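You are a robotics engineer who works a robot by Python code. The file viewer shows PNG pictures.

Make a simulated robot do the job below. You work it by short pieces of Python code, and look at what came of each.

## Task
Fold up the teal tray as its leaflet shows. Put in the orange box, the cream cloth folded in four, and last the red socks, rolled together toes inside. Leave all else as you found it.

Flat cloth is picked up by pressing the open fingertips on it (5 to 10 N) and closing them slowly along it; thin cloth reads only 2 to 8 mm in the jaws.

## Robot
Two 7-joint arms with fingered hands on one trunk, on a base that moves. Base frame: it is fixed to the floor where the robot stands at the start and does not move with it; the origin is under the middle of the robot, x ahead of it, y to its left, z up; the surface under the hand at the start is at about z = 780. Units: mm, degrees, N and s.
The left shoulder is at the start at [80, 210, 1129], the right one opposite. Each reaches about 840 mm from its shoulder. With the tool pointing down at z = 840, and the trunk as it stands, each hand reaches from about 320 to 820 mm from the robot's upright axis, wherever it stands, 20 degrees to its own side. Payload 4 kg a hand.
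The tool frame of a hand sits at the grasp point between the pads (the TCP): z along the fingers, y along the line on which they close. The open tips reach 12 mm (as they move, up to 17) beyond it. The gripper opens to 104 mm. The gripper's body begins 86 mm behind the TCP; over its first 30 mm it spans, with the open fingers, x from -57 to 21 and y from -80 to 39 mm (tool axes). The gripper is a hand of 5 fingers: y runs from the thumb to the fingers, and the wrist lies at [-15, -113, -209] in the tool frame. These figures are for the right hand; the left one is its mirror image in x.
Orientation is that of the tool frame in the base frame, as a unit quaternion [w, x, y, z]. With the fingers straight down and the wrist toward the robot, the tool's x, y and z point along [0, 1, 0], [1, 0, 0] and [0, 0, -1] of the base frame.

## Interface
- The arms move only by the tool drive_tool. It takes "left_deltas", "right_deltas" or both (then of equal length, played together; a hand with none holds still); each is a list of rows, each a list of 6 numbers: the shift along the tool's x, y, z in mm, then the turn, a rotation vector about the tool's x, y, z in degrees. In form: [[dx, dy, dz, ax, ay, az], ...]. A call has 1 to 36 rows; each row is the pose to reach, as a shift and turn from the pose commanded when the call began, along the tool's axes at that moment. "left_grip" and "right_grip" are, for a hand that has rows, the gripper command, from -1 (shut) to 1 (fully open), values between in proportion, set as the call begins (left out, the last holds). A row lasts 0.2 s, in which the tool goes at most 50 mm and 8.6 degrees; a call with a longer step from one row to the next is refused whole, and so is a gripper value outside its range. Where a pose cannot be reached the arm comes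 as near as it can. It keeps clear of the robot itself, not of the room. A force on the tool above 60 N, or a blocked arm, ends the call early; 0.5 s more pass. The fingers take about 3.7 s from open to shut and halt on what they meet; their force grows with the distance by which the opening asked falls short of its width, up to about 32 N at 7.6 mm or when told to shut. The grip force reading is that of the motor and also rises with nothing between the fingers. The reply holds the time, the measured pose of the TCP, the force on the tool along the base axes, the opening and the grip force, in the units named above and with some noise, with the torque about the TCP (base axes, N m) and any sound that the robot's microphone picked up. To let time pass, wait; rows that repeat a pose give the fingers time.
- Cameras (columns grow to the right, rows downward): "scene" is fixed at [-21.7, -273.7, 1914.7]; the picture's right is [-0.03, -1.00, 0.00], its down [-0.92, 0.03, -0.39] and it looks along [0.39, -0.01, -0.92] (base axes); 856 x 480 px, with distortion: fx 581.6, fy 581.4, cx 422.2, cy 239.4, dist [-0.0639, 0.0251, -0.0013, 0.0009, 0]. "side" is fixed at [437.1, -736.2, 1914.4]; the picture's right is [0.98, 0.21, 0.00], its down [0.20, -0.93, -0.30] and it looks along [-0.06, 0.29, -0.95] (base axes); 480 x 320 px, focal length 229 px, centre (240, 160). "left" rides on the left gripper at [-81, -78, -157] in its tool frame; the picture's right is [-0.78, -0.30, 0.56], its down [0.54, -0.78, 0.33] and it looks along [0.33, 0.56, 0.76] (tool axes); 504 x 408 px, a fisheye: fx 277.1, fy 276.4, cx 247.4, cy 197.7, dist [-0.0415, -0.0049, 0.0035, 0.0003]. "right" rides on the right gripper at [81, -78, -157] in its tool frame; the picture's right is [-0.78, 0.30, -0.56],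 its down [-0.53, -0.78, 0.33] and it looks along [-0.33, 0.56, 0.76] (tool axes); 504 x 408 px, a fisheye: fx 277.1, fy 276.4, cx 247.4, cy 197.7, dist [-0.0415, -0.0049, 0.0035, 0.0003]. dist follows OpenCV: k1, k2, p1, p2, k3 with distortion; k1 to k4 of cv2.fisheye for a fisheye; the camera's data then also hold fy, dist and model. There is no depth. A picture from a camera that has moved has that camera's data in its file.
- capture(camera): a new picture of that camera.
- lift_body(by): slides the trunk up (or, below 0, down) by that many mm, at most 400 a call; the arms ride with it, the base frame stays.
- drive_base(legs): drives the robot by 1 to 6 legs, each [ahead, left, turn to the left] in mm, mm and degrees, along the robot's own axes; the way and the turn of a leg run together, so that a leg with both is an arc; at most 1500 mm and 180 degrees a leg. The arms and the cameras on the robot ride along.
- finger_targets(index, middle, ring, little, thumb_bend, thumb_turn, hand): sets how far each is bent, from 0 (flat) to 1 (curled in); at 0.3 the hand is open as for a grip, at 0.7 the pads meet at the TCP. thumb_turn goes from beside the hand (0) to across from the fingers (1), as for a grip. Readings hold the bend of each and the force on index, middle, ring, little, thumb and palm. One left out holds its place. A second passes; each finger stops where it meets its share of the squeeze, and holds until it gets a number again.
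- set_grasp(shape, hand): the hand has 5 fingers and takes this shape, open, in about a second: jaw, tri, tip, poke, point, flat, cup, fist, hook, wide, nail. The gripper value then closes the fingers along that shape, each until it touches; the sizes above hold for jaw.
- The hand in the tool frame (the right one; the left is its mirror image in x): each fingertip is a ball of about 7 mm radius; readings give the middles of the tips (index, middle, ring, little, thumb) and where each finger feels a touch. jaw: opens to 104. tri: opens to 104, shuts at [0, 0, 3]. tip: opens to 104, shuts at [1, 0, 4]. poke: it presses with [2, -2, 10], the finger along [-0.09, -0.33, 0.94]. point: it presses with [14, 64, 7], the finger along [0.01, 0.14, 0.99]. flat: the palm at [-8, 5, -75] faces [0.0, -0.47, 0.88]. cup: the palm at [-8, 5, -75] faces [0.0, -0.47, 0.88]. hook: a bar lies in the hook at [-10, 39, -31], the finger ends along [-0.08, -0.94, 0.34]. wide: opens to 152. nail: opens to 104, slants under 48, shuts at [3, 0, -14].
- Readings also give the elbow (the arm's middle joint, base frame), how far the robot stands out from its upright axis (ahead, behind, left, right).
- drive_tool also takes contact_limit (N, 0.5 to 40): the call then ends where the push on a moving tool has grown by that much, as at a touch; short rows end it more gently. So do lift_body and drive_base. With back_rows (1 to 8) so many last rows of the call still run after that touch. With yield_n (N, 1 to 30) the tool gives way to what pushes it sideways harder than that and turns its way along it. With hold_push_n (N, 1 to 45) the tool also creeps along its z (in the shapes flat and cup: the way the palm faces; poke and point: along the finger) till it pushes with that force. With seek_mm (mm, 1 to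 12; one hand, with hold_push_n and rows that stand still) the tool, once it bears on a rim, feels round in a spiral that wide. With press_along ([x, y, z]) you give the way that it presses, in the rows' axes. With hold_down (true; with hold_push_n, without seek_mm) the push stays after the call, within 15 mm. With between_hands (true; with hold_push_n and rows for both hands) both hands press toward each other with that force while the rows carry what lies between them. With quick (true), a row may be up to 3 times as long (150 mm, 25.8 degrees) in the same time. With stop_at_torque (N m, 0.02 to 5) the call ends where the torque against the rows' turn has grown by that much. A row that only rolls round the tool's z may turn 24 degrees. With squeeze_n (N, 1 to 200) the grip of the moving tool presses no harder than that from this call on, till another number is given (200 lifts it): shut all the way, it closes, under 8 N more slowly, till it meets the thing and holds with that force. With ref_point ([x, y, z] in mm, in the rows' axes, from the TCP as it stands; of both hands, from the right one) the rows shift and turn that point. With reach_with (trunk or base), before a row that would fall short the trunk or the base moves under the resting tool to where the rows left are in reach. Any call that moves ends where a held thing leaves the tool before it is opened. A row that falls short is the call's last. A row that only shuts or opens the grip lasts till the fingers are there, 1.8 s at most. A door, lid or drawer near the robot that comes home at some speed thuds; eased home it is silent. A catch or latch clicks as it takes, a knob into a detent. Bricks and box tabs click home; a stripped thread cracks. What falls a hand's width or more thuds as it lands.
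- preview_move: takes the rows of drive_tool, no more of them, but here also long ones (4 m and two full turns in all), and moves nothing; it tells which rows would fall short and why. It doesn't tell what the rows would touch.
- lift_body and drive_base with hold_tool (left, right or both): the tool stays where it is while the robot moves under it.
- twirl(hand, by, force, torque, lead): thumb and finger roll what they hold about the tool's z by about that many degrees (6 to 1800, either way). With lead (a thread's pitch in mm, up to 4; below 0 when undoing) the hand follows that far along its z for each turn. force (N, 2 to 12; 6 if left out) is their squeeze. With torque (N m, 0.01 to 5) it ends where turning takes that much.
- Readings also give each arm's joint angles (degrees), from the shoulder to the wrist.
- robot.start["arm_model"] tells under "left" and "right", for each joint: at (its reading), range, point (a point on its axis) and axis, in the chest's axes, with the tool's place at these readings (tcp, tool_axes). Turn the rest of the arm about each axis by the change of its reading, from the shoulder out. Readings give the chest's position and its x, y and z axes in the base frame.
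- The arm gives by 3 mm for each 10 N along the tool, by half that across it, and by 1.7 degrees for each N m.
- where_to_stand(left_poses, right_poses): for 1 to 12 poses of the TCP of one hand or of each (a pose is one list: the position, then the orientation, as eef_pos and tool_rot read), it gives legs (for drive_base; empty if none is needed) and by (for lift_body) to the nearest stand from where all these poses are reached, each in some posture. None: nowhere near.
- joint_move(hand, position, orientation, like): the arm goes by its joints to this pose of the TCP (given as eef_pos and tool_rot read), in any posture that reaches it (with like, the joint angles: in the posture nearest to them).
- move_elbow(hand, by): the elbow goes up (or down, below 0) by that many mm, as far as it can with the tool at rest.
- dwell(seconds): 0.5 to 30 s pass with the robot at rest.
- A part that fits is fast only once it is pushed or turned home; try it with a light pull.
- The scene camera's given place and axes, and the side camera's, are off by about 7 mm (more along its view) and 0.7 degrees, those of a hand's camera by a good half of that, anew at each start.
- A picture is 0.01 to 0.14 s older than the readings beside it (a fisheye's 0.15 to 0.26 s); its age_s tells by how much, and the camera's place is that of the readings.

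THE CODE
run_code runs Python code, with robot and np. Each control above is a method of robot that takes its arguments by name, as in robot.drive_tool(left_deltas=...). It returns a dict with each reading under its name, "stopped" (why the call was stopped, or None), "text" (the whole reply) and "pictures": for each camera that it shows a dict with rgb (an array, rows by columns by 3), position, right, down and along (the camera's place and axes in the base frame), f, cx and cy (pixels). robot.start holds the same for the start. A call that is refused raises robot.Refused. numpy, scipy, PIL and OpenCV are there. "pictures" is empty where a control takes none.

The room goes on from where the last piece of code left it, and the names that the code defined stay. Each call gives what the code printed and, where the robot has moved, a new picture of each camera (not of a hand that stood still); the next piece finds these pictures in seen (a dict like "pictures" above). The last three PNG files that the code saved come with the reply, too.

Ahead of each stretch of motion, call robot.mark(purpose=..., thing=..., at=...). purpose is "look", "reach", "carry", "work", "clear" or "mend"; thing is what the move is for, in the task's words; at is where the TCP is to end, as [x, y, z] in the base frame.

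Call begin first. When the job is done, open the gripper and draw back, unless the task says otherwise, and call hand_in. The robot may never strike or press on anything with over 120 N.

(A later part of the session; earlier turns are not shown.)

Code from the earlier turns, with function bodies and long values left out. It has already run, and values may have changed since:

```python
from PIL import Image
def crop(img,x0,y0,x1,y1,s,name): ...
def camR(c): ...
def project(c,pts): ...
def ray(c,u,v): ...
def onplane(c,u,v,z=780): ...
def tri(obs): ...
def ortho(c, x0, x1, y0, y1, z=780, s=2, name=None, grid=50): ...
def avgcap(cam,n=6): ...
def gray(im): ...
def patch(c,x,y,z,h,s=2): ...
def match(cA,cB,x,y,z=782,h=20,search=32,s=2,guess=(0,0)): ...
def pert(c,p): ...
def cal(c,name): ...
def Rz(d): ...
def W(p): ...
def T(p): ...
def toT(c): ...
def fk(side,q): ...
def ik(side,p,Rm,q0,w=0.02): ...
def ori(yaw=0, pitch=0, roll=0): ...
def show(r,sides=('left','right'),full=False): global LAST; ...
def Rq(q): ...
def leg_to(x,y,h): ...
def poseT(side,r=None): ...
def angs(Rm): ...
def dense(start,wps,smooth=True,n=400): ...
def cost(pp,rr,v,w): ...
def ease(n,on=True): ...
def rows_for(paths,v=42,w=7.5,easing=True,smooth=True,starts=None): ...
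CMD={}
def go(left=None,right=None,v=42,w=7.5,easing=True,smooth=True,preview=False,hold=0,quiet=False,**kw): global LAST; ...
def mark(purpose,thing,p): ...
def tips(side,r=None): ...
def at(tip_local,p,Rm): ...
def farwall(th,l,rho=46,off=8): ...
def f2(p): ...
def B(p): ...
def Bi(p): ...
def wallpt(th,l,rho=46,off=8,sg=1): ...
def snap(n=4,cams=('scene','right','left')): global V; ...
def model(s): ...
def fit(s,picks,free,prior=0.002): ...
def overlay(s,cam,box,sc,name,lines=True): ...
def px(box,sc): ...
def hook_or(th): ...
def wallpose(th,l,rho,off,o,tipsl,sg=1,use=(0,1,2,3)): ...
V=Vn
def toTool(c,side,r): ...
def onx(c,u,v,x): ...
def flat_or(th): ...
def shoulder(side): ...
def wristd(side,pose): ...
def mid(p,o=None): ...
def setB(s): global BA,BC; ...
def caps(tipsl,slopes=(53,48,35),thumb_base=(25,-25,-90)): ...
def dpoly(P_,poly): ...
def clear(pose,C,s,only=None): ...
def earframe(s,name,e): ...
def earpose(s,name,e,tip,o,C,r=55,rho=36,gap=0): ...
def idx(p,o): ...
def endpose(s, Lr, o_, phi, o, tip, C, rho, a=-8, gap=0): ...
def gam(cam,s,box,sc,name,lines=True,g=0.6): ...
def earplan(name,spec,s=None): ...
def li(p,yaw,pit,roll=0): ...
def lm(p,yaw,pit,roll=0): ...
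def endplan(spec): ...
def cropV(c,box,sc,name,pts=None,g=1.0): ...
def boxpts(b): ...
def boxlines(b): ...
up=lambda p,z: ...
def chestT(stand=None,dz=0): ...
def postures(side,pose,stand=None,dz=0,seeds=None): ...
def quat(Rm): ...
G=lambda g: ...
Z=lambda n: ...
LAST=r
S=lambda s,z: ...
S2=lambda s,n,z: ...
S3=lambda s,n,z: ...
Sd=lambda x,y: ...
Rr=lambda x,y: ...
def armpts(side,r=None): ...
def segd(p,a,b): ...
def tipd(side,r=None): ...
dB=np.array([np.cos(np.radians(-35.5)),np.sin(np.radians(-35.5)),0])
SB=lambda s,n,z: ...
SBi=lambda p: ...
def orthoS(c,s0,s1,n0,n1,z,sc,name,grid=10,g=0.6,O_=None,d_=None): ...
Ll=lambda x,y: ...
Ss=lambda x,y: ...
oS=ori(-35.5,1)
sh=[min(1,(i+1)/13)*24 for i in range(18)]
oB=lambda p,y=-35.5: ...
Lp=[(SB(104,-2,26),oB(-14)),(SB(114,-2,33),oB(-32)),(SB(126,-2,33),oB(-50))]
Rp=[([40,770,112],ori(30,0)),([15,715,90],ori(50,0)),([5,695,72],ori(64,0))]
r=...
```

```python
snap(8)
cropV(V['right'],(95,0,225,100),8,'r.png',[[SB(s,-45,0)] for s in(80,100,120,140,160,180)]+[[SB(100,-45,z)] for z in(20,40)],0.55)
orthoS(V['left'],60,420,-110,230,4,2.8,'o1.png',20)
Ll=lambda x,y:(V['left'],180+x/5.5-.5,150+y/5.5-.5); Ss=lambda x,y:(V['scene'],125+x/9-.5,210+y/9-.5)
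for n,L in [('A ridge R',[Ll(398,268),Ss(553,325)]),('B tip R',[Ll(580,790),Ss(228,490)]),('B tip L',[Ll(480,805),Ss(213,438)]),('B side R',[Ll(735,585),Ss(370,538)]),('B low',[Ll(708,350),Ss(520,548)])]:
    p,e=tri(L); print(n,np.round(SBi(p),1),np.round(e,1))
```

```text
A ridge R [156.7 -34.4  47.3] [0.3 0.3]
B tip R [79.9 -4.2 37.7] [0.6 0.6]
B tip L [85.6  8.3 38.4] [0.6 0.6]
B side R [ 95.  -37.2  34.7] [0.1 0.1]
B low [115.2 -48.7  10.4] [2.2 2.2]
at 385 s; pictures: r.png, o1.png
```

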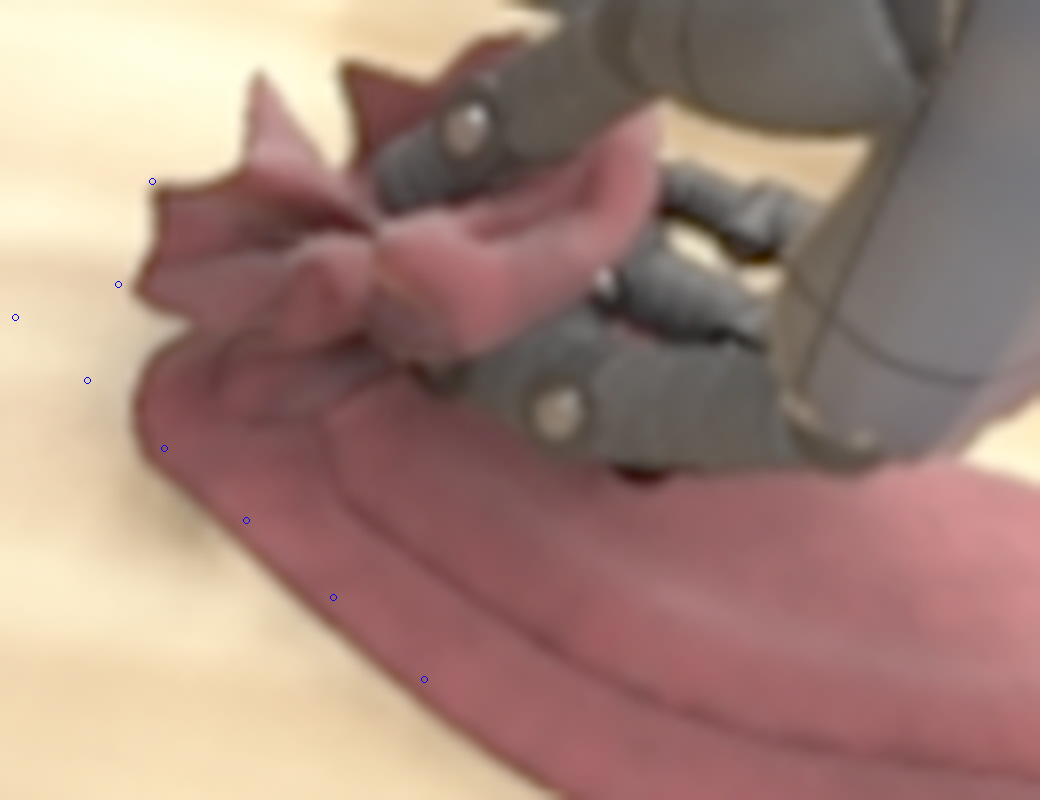

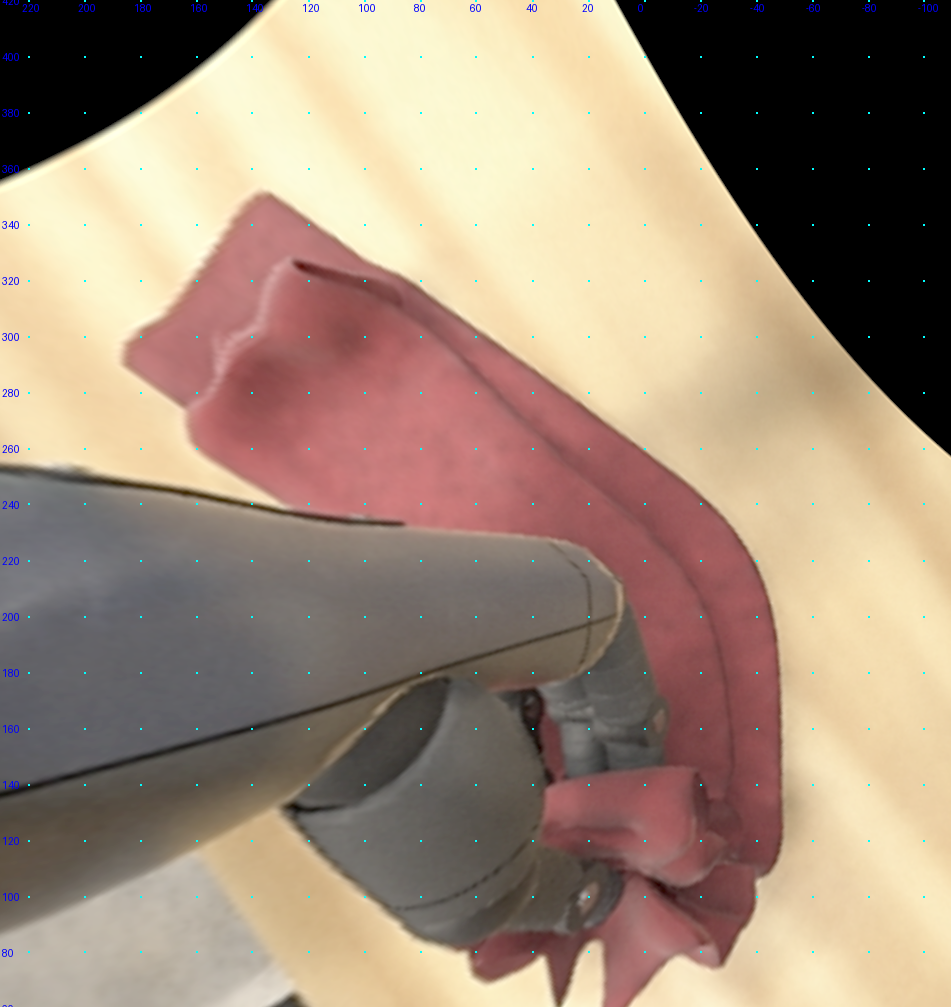

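```python
THo=lambda g: np.array([0,-(7.8+g*0.505),3.0])
Lp=[at(THo(12),SB(121,-1,39),oB(-42)),at(THo(28),SB(125,-1,38),oB(-28)),at(THo(46),SB(131,-1,35),oB(-14))]
r=go(left=Lp,v=20,w=7,easing=False,left_grip=G(48),hold=1); print(np.round([SBi(p) for p in tips('left')],1))
def views(n=4):
    snap(n)
    p=SB(*FOC) ; 
    for k,nm,hw,sc in(('left','l.png',95,5),('right','r.png',62,7.5),('scene','s.png',48,9.5)):
        c=V[k]; u,v=project(c,p[None])[0]; H,Wd=c['rgb'].shape[:2]
        x0=int(np.clip(u-hw,0,Wd-2*hw)); y0=int(np.clip(v-hw,0,H-2*hw)); BOX[k]=(x0,y0,sc)
        cropV(c,(x0,y0,x0+2*hw,y0+2*hw),sc,nm,None,0.55)
BOX={}; FOC=(135,-10,20)
def PX(k,x,y): x0,y0,sc=BOX[k]; return (V[k],x0+x/sc-.5,y0+y/sc-.5)
views()
```

```text
t 386.4 stopped: None
left T [-54.3 930.6  29.6] F [-0.2 -2.   3.1] gap 48.3 gf 0.1 ff [0.1, 0.1, 0.0, 0.0, 0.0, 0.0] q [-26.  35. -15.  72.  14. -84. -15.]
left joints allow a turn about the tool's z of: [80.0, -120.0]
[[191.4  -7.3  16.8]
 [190.4  10.4  17.9]
 [191.5  25.8  21.5]
 [197.4  42.8  32.5]
 [129.2  -1.2  34. ]]
at 386 s; pictures: scene, left, side, l.png, r.png, s.png
```

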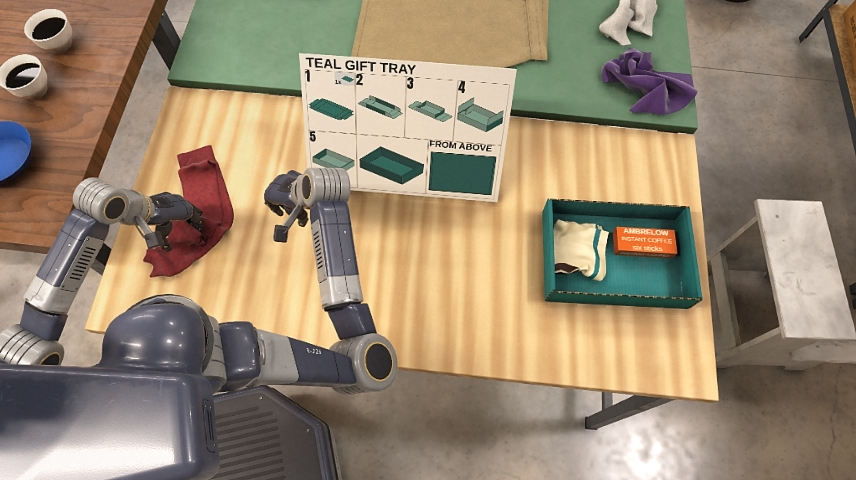

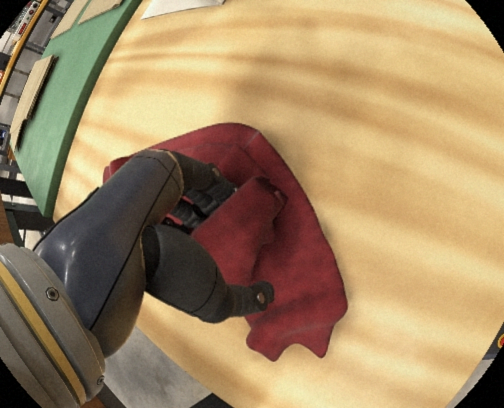

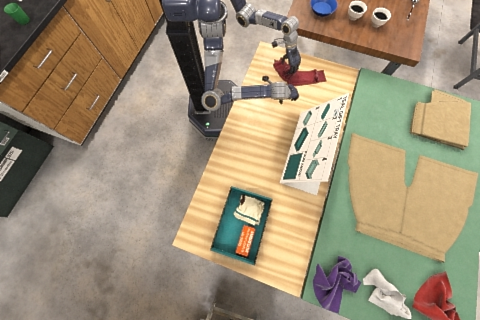

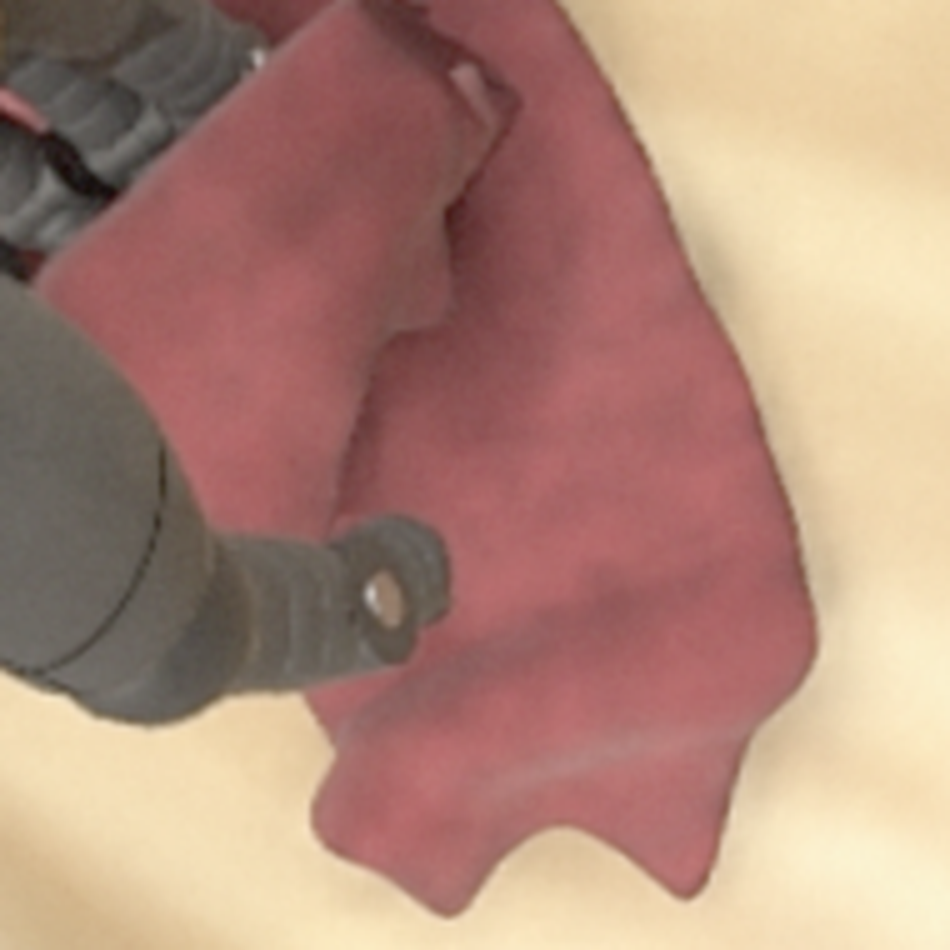

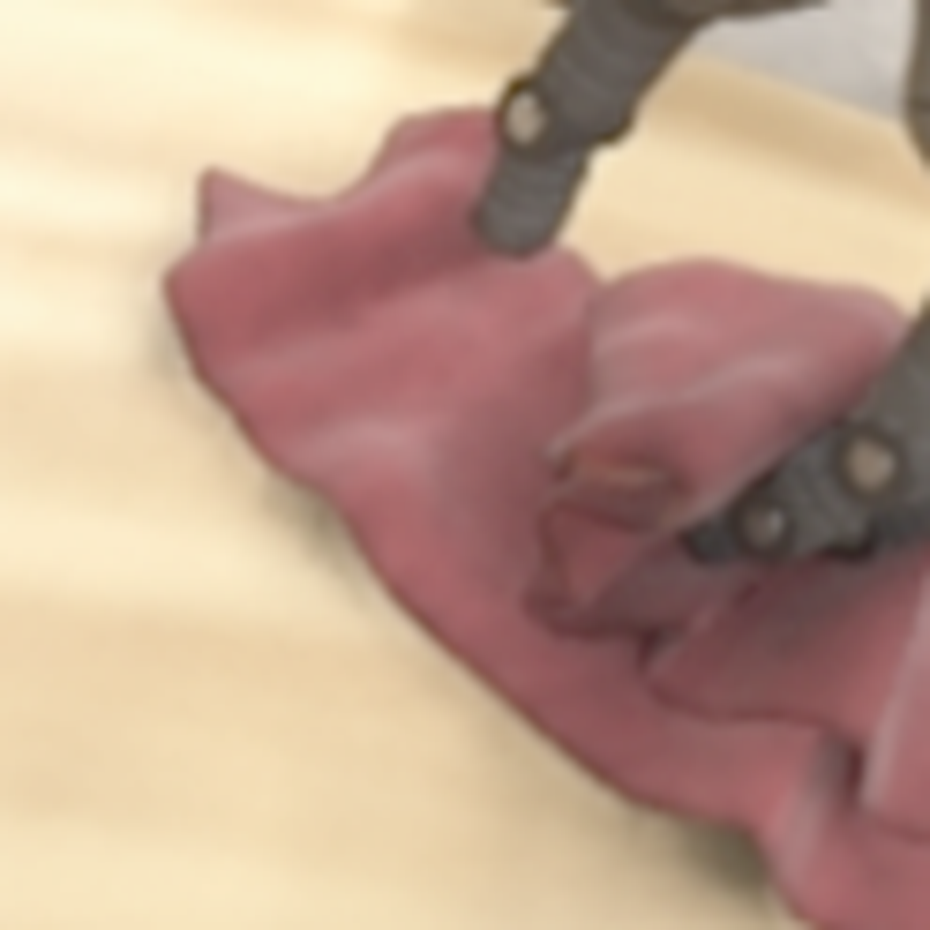

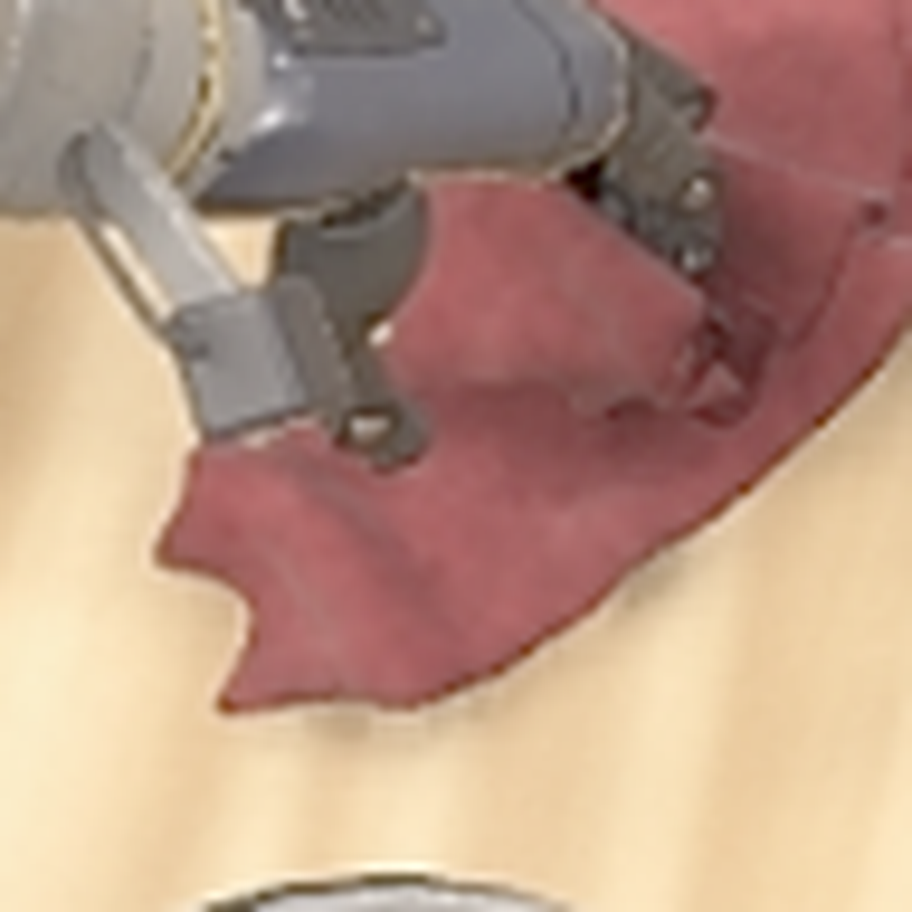

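```python
snap(8)
ortho(V['scene'],-200,240,790,1100,5,2.3,'o1.png',50)
cropV(V['right'],(90,0,330,140),4.3,'r.png',None,0.55)
cropV(V['left'],(90,100,370,380),3.5,'l.png',None,0.55)
```

```text
at 386 s; pictures: o1.png, r.png, l.png
```

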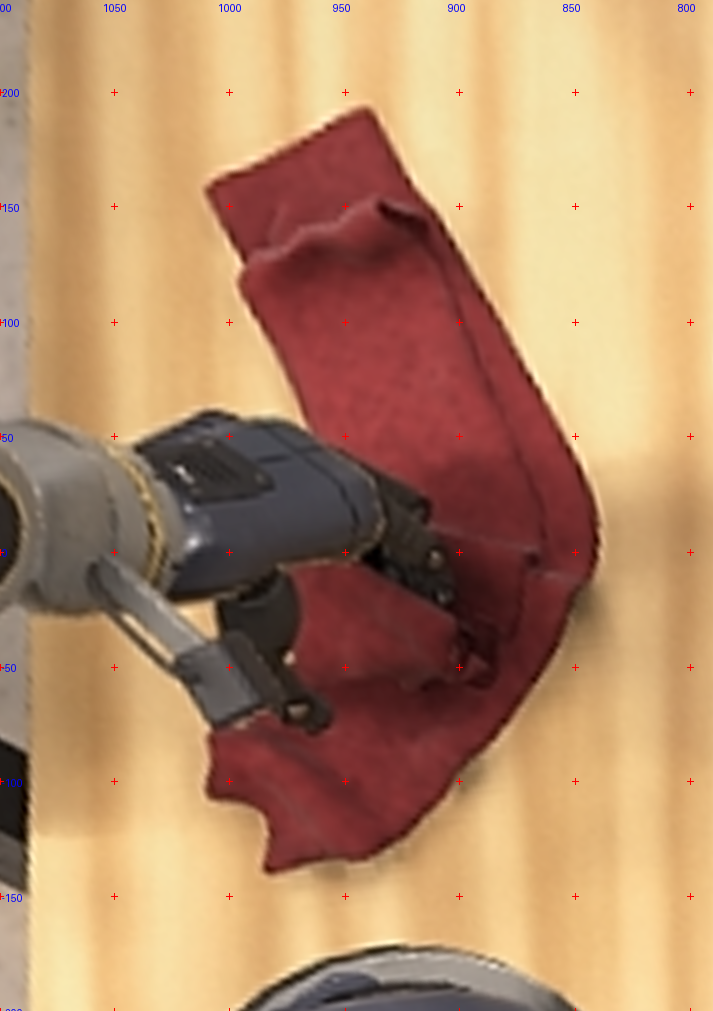

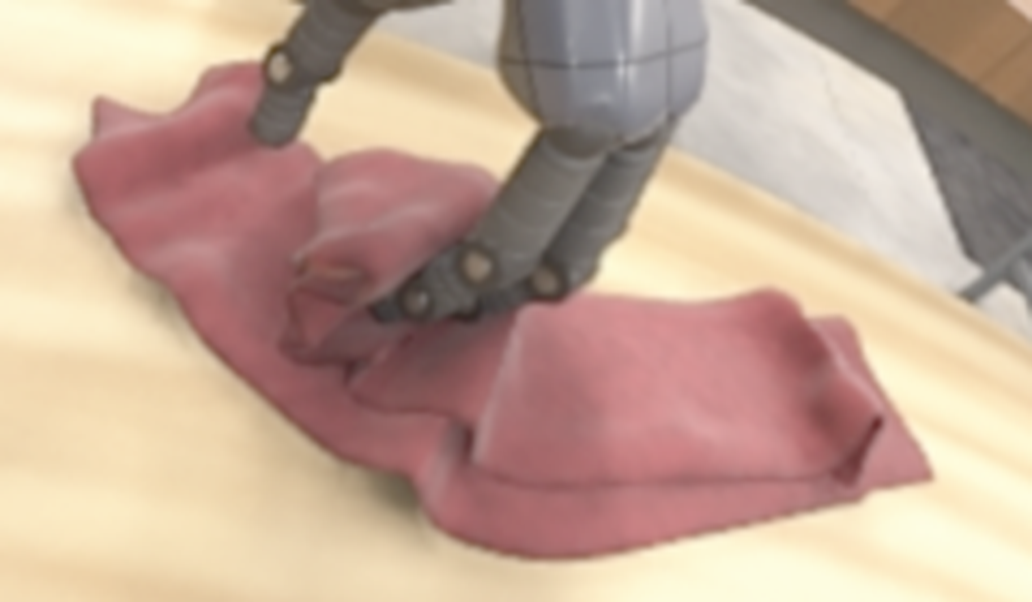

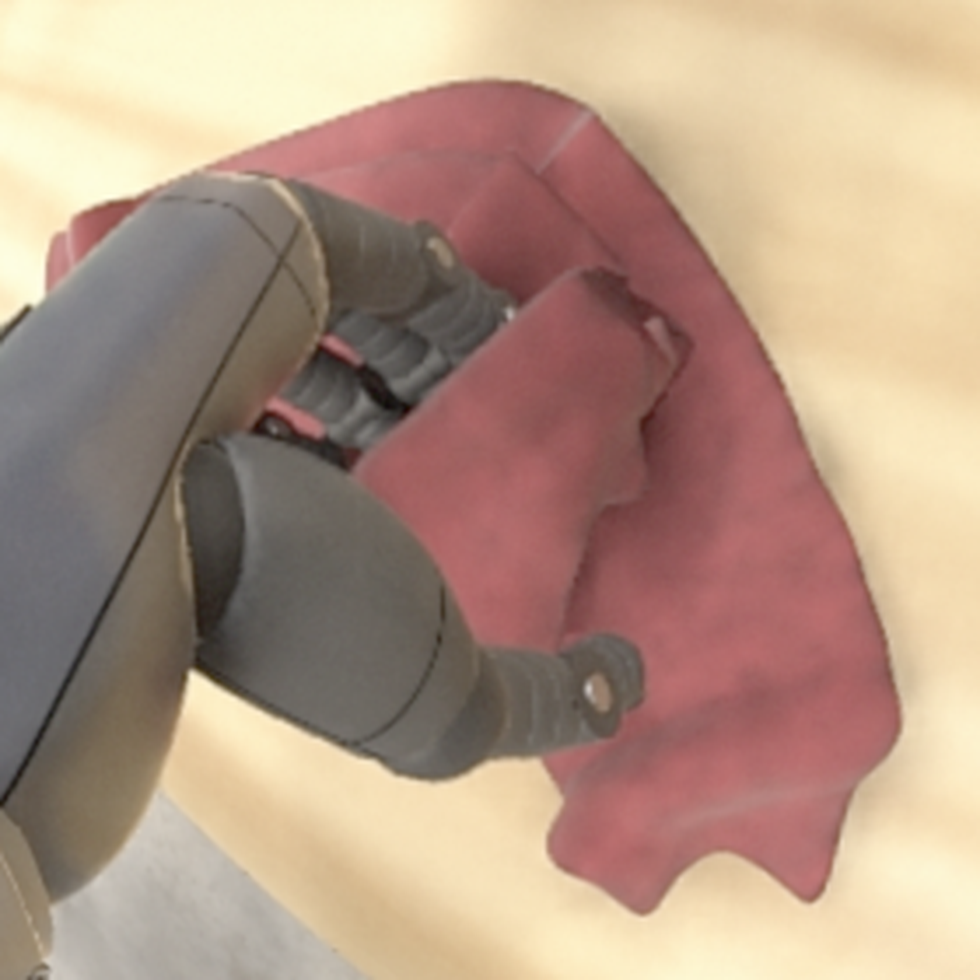

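```python
views(8)
orthoS(V['left'],50,230,-70,90,14,5,'o1.png')
orthoS(V['scene'],50,230,-70,90,14,5,'o2.png')
orthoS(V['right'],50,230,-70,90,14,5,'o3.png')
```

```text
at 386 s; pictures: o1.png, o2.png, o3.png
```

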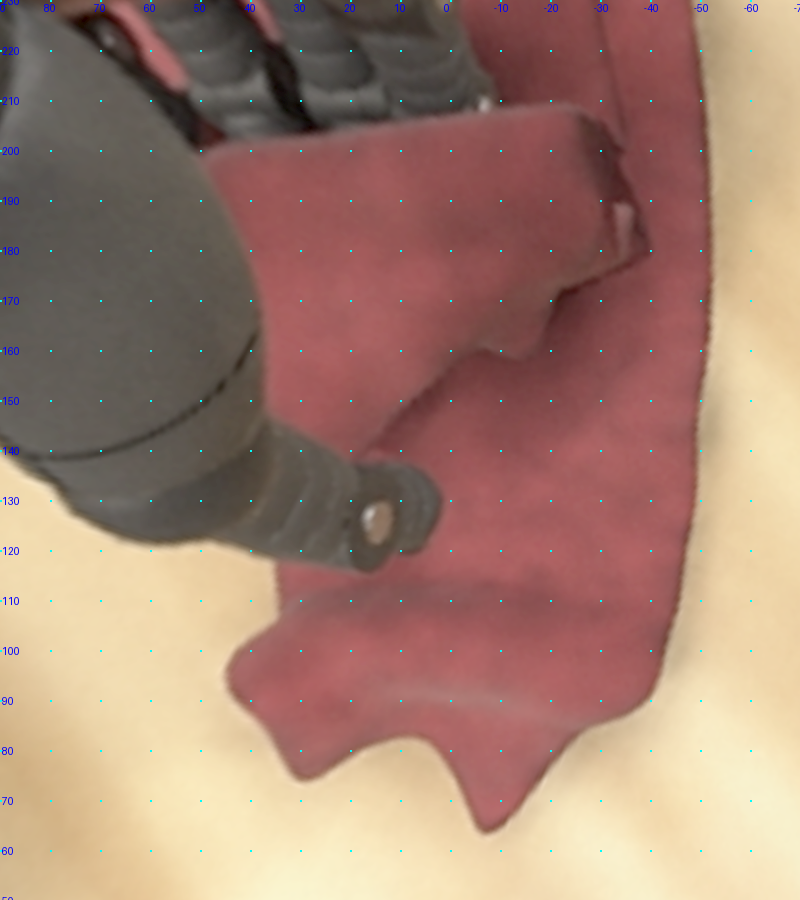

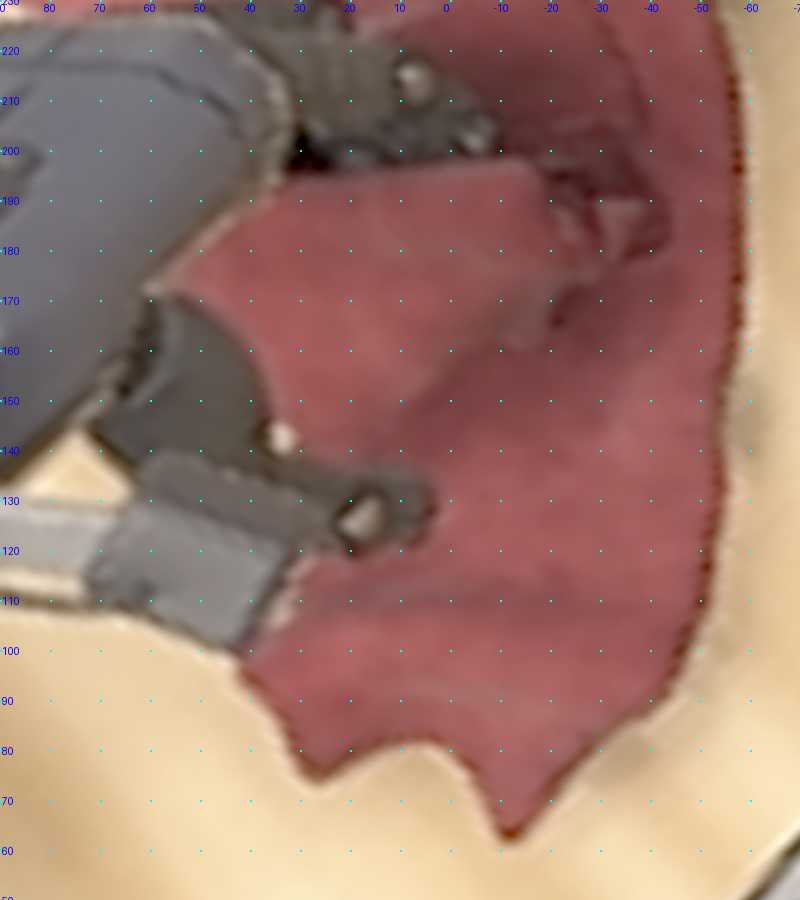

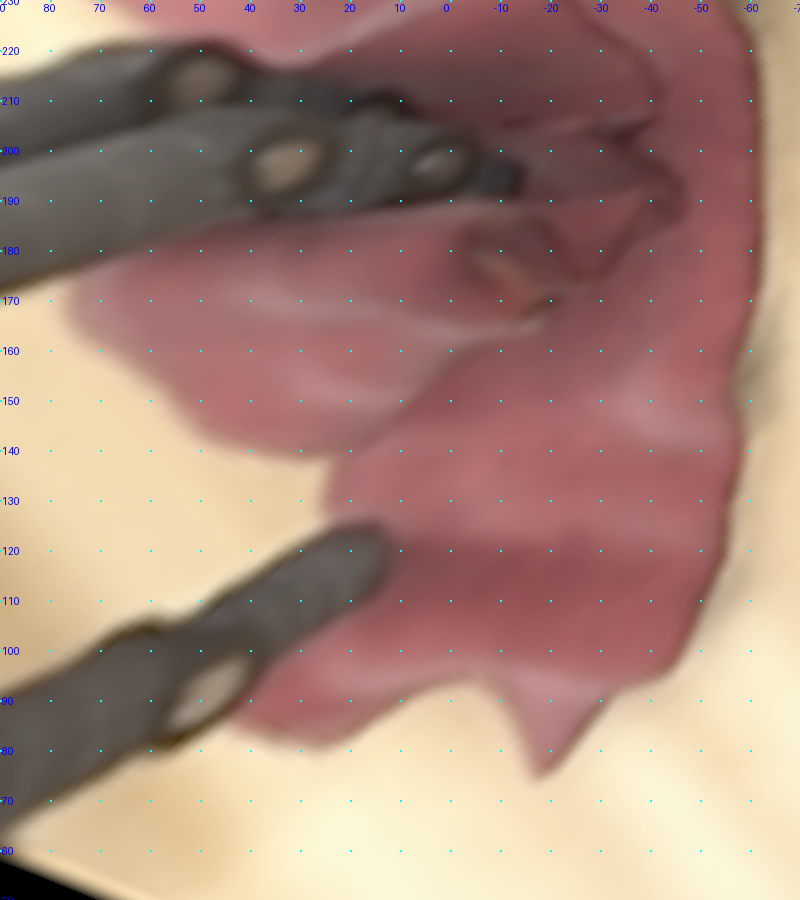

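```python
KP=[('left','over',(np.array([-315,900,25.]),ori(-22,0))),('left','tip65',(np.array([-280,895,0.]),ori(-20,65))),('left','tip50',(np.array([-280,895,0.]),ori(-20,50))),('left','pre65',(np.array([-330,913,-5.]),ori(-20,65))),
('left','flip',(np.array([-190,862,40.]),ori(-20,-50))),('left','flip2',(np.array([-140,845,40.]),ori(-20,-45))),
('right','press',(np.array([-130,900,14.]),ori(45,0))),('right','drag',(np.array([20,880,14.]),ori(45,0)))]
for st in[(-515,862,20),(-615,822,20),(-640,800,20)]:
    print('STAND',st)
    for s,n,P in KP:
        o=postures(s,P,st,0,seeds=[LAST[s+'_joint angles'] if s=='left' else [30,30,-40,90,30,-80,0]])[0]
        print('  ',s[0],n,o[0],o[1],o[2],o[3])
cropV(V['scene'],(60,280,460,480),2.5,'s.png',[[[-263,l,1.5] for l in(300,1090)]],0.8)
sd=avgcap('side',4); Image.fromarray(sd['rgb'][0:170,140:340].astype(np.uint8)).resize((1000,850),Image.LANCZOS).save('sd.png')
```

```text
STAND (-515, 862, 20)
   l over [-36. -24. -27. 124. -21. -67.  18.] 0.0 23 [-643. 1134.  152.]
   l tip65 [-33. -32. -19.  77.   8.  57. -16.] 0.0 34 [-683. 1133.  175.]
   l tip50 [-29. -39. -20.  93.  10.  33. -21.] 0.0 27 [-714. 1128.  198.]
   l pre65 [-35. -38. -18.  76.   7.  65. -16.] 0.0 28 [-707. 1146.  196.]
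   l flip [ -24.   54.  -60.   59.   51. -103.   33.] 0.0 12 [-277. 1090.  235.]
   l flip2 [ -38.   52.  -28.   48.   24. -103.   19.] 0.0 12 [-298. 1027.  220.]
   r press [ 23. -14. -31. 116.   5. -69. -20.] 0.0 31 [-460.  688.  134.]
   r drag [ 38.  17. -42.  92.  24. -69. -19.] 0.0 46 [-303.  658.  130.]
STAND (-615, 822, 20)
   l over [-27.  -8. -16. 115.  -2. -70.   0.] 0.0 32 [-675. 1061.  126.]
   l tip65 [-37. -21.  -4.  75.   1.  48.  -3.] 0.0 45 [-733. 1087.  146.]
   l tip50 [-39. -25.  -3.  90.   6.  22.  -7.] 0.0 41 [-752. 1097.  157.]
   l pre65 [-40. -29.  -3.  77.   2.  54.  -3.] 0.0 37 [-765. 1103.  166.]
   l flip [ -38.   60.  -14.   28.   13. -101.    5.] 0.0 14 [-374.  975.  254.]
   l flip2 [-41.  73. -14.   4.  14. -85.   2.] 2.7 2 [-349.  953.  315.]
   r press [ 30.  13. -46.  96.  14. -68.  -7.] 0.0 47 [-420.  630.  125.]
   r drag [ 25.  38. -41.  65.  33. -60. -15.] 0.0 55 [-298.  626.  176.]
STAND (-640, 800, 20)
   l over [-24.  -5. -13. 113.   3. -71.  -6.] 0.0 34 [-683. 1033.  122.]
   l tip65 [-40. -18.   3.  73.  -4.  47.   4.] 0.0 48 [-745. 1063.  141.]
   l tip50 [-47. -23.   7.  89.   2.  21.   1.] 0.0 43 [-760. 1084.  151.]
   l pre65 [-42. -26.   4.  76.  -1.  52.   2.] 0.0 40 [-779. 1082.  159.]
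   l flip [-36.  66. -14.  17.  13. -96.   1.] 0.0 15 [-382.  956.  281.]
   l flip2 [-38.  75. -15.   2.  14. -82.  -1.] 11.0 0 [-368.  942.  323.]
   r press [ 26.  21. -47.  90.  17. -66.  -2.] 0.0 49 [-404.  607.  135.]
   r drag [ 19.  44. -39.  55.  35. -56. -15.] 0.0 53 [-298.  622.  195.]
at 386 s; pictures: s.png, sd.png
```

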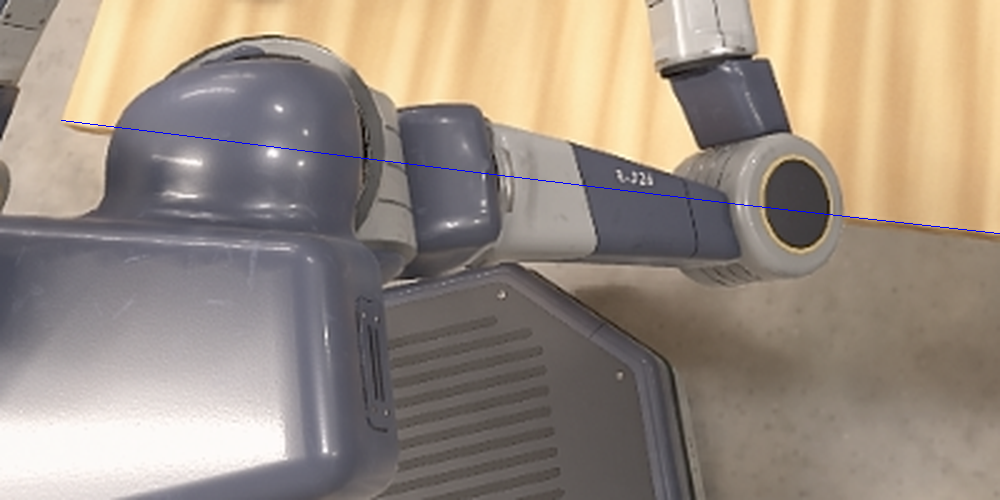

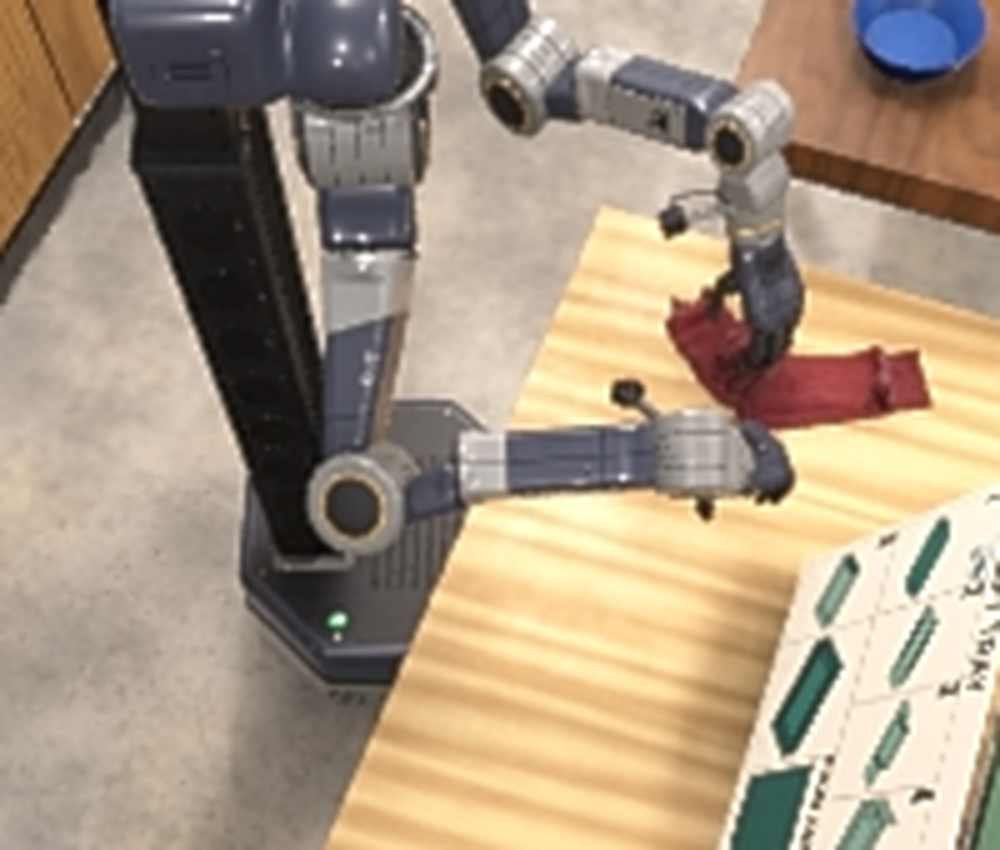

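```python
FI=np.mean(np.array(LAST['left_fingertips'])[:2],0); print(FI)
f0=np.mean(tips('left')[:2],0); print(f0)
mark('mend','red socks',[-280,897,15])
r=go(left=[at(FI,up(f0-dB*3,14),ori(-35,-8)),at(FI,up(f0-dB*6,11.5),ori(-35,-4))],v=6,quiet=True)
r=robot.drive_tool(left_deltas=Z(4),hold_push_n=8); CMD.pop('left',None); show(r,('left',))
f1=np.mean(tips('left')[:2],0); print(np.round(tips('left'),1))
path=[at(FI,[-75,922,f1[2]],ori(-33,-4)),at(FI,[-140,908,f1[2]],ori(-27,-4)),at(FI,[-200,896,f1[2]],ori(-23,-4))]
r=go(left=path,v=16,hold_push_n=8); print(np.round(tips('left'),1))
snap(4)
cropV(V['left'],(90,60,400,400),3,'l.png',None,0.55)
ortho(V['scene'],-280,160,760,1100,5,2.2,'o1.png',50)
```

```text
[ 2.55 31.85  4.3 ]
[-28.66854769 915.36897969  17.31684741]
t 388.9 stopped: None
left T [-61.3 934.9  16.8] F [ 0.1 -0.7  9.3] gap 48.0 gf 0.2 ff [0.0, 0.1, 0.1, 0.1, 0.1, 0.0] q [-23.  24. -14.  81.  16. -73. -19.]
left joints allow a turn about the tool's z of: [100.0, -140.0]
[[-40.2 912.5  10. ]
 [-29.4 927.1  10.9]
 [-20.5 938.7  14.6]
 [ -7.6 950.4  26.5]
 [-87.9 953.2  15.1]]
t 391.9 stopped: None
left T [-229.9  906.1   17. ] F [1.5 0.9 4.5] gap 48.1 gf 0.1 ff [0.0, 0.1, 0.1, 0.1, 0.0, 0.0] q [-31.  -5. -21. 112.  -6. -76.   8.]
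left joints allow a turn about the tool's z of: [220.0, -70.0]
[[-204.4  888.7   10. ]
 [-197.8  904.2   10.8]
 [-190.7  918.6   14.6]
 [-180.6  932.7   26.5]
 [-259.7  918.3   15.5]]
at 392 s; pictures: scene, left, side, l.png, o1.png
```

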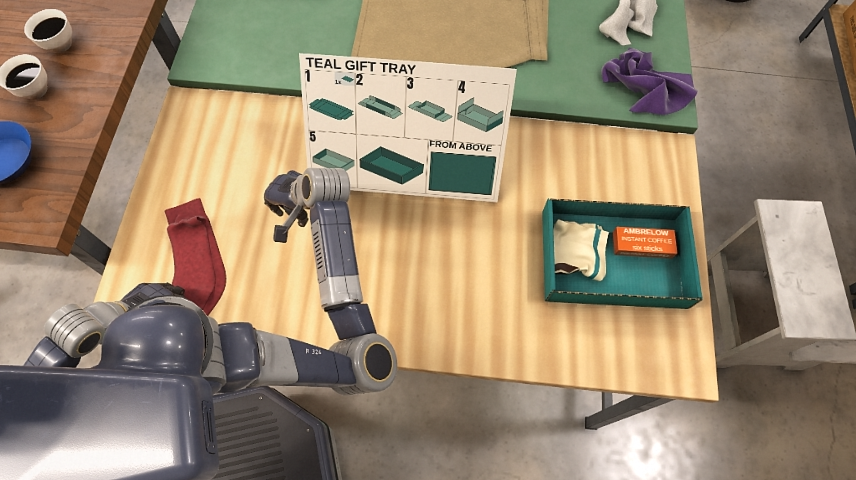

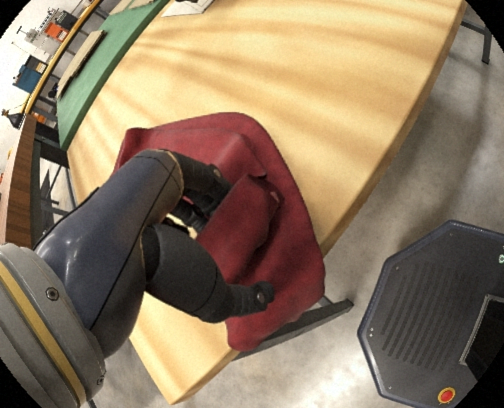

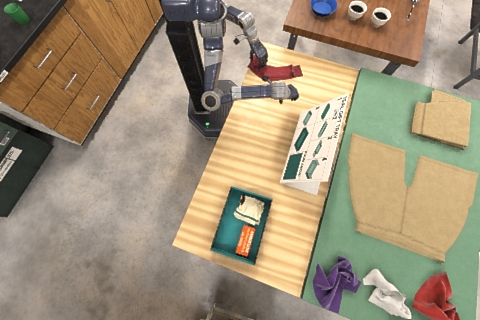

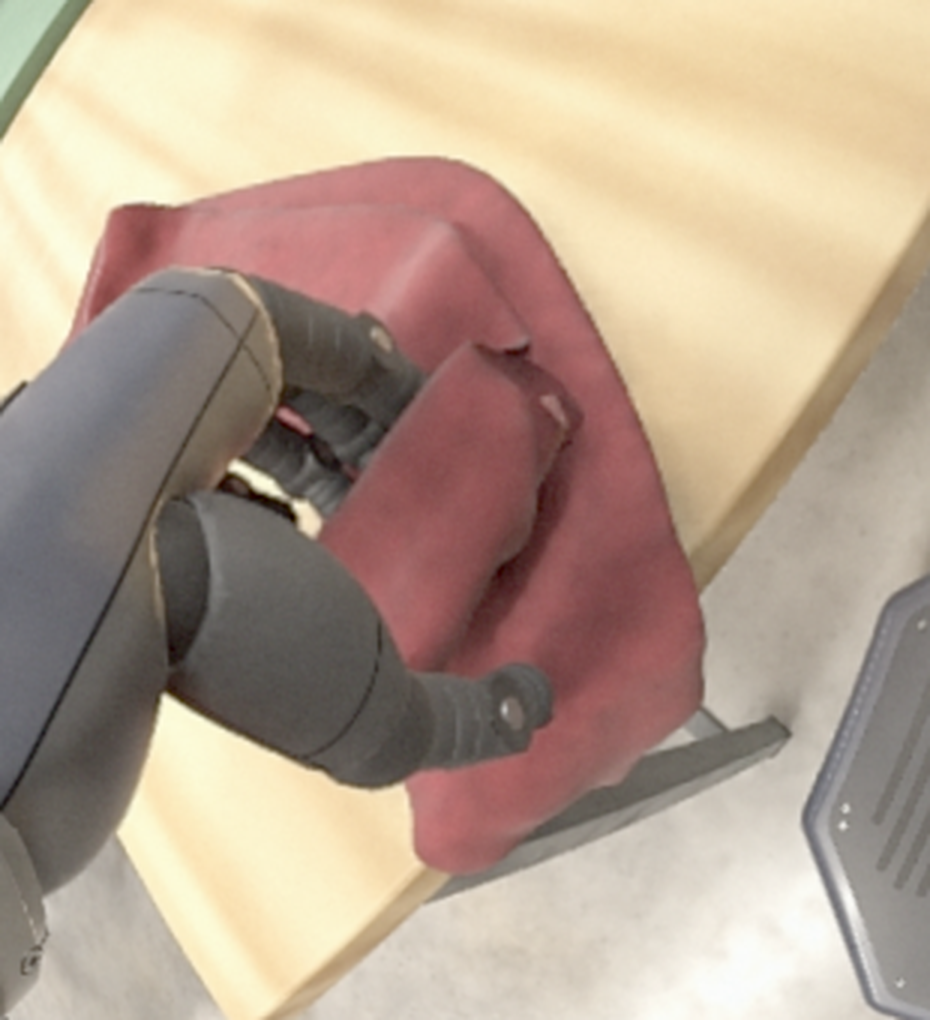

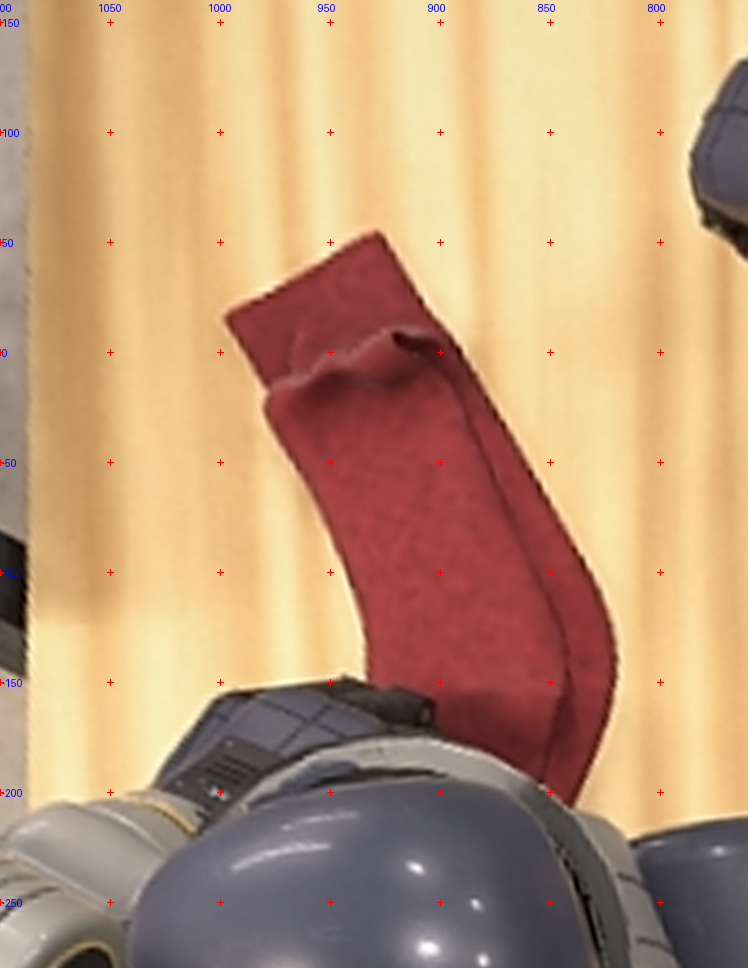

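```python
e=[onplane(V['left'],90+x/3-.5,60+y/3-.5,1.5) for x,y in((925,213),(800,400),(695,555),(400,882),(275,1008))]; print(np.round(e,1))
ea=np.median([p[0] for p in e]); print(ea)
f1=np.mean(tips('left')[:2],0); tgt=np.array([ea+13,889,f1[2]]); print(f1,tgt)
r=go(left=[at(FI,tgt,ori(-20,-4))],v=12,hold_push_n=8); print(np.round(tips('left'),1))
snap(4)
cropV(V['left'],(140,100,380,380),3.6,'l.png',None,0.55)
sd=avgcap('side',4); Image.fromarray(sd['rgb'][30:110,220:320].astype(np.uint8)).resize((1000,800),Image.LANCZOS).save('sd.png')
```

```text
[[-265.   776.1    1.5]
 [-264.1  831.     1.5]
 [-265.8  872.6    1.5]
 [-264.5  988.     1.5]
 [-266.5 1062.2    1.5]]
-264.9982054730564
[-201.13010318  896.45921053   10.41543615] [-251.99820547  889.           10.41543615]
t 393.9 stopped: None
left T [-281.9  897.6   16.8] F [2.5 1.1 7.8] gap 47.5 gf 0.0 ff [0.0, 0.0, 0.0, 0.0, 0.0, 0.0] q [-34. -14. -26. 118. -16. -74.  18.]
left joints allow a turn about the tool's z of: [240.0, -60.0]
[[-255.5  881.8   10. ]
 [-249.8  897.6   10.8]
 [-243.5  912.4   14.5]
 [-234.3  927.1   26.4]
 [-312.4  908.2   15.1]]
at 396 s; pictures: scene, left, side, l.png, sd.png
```

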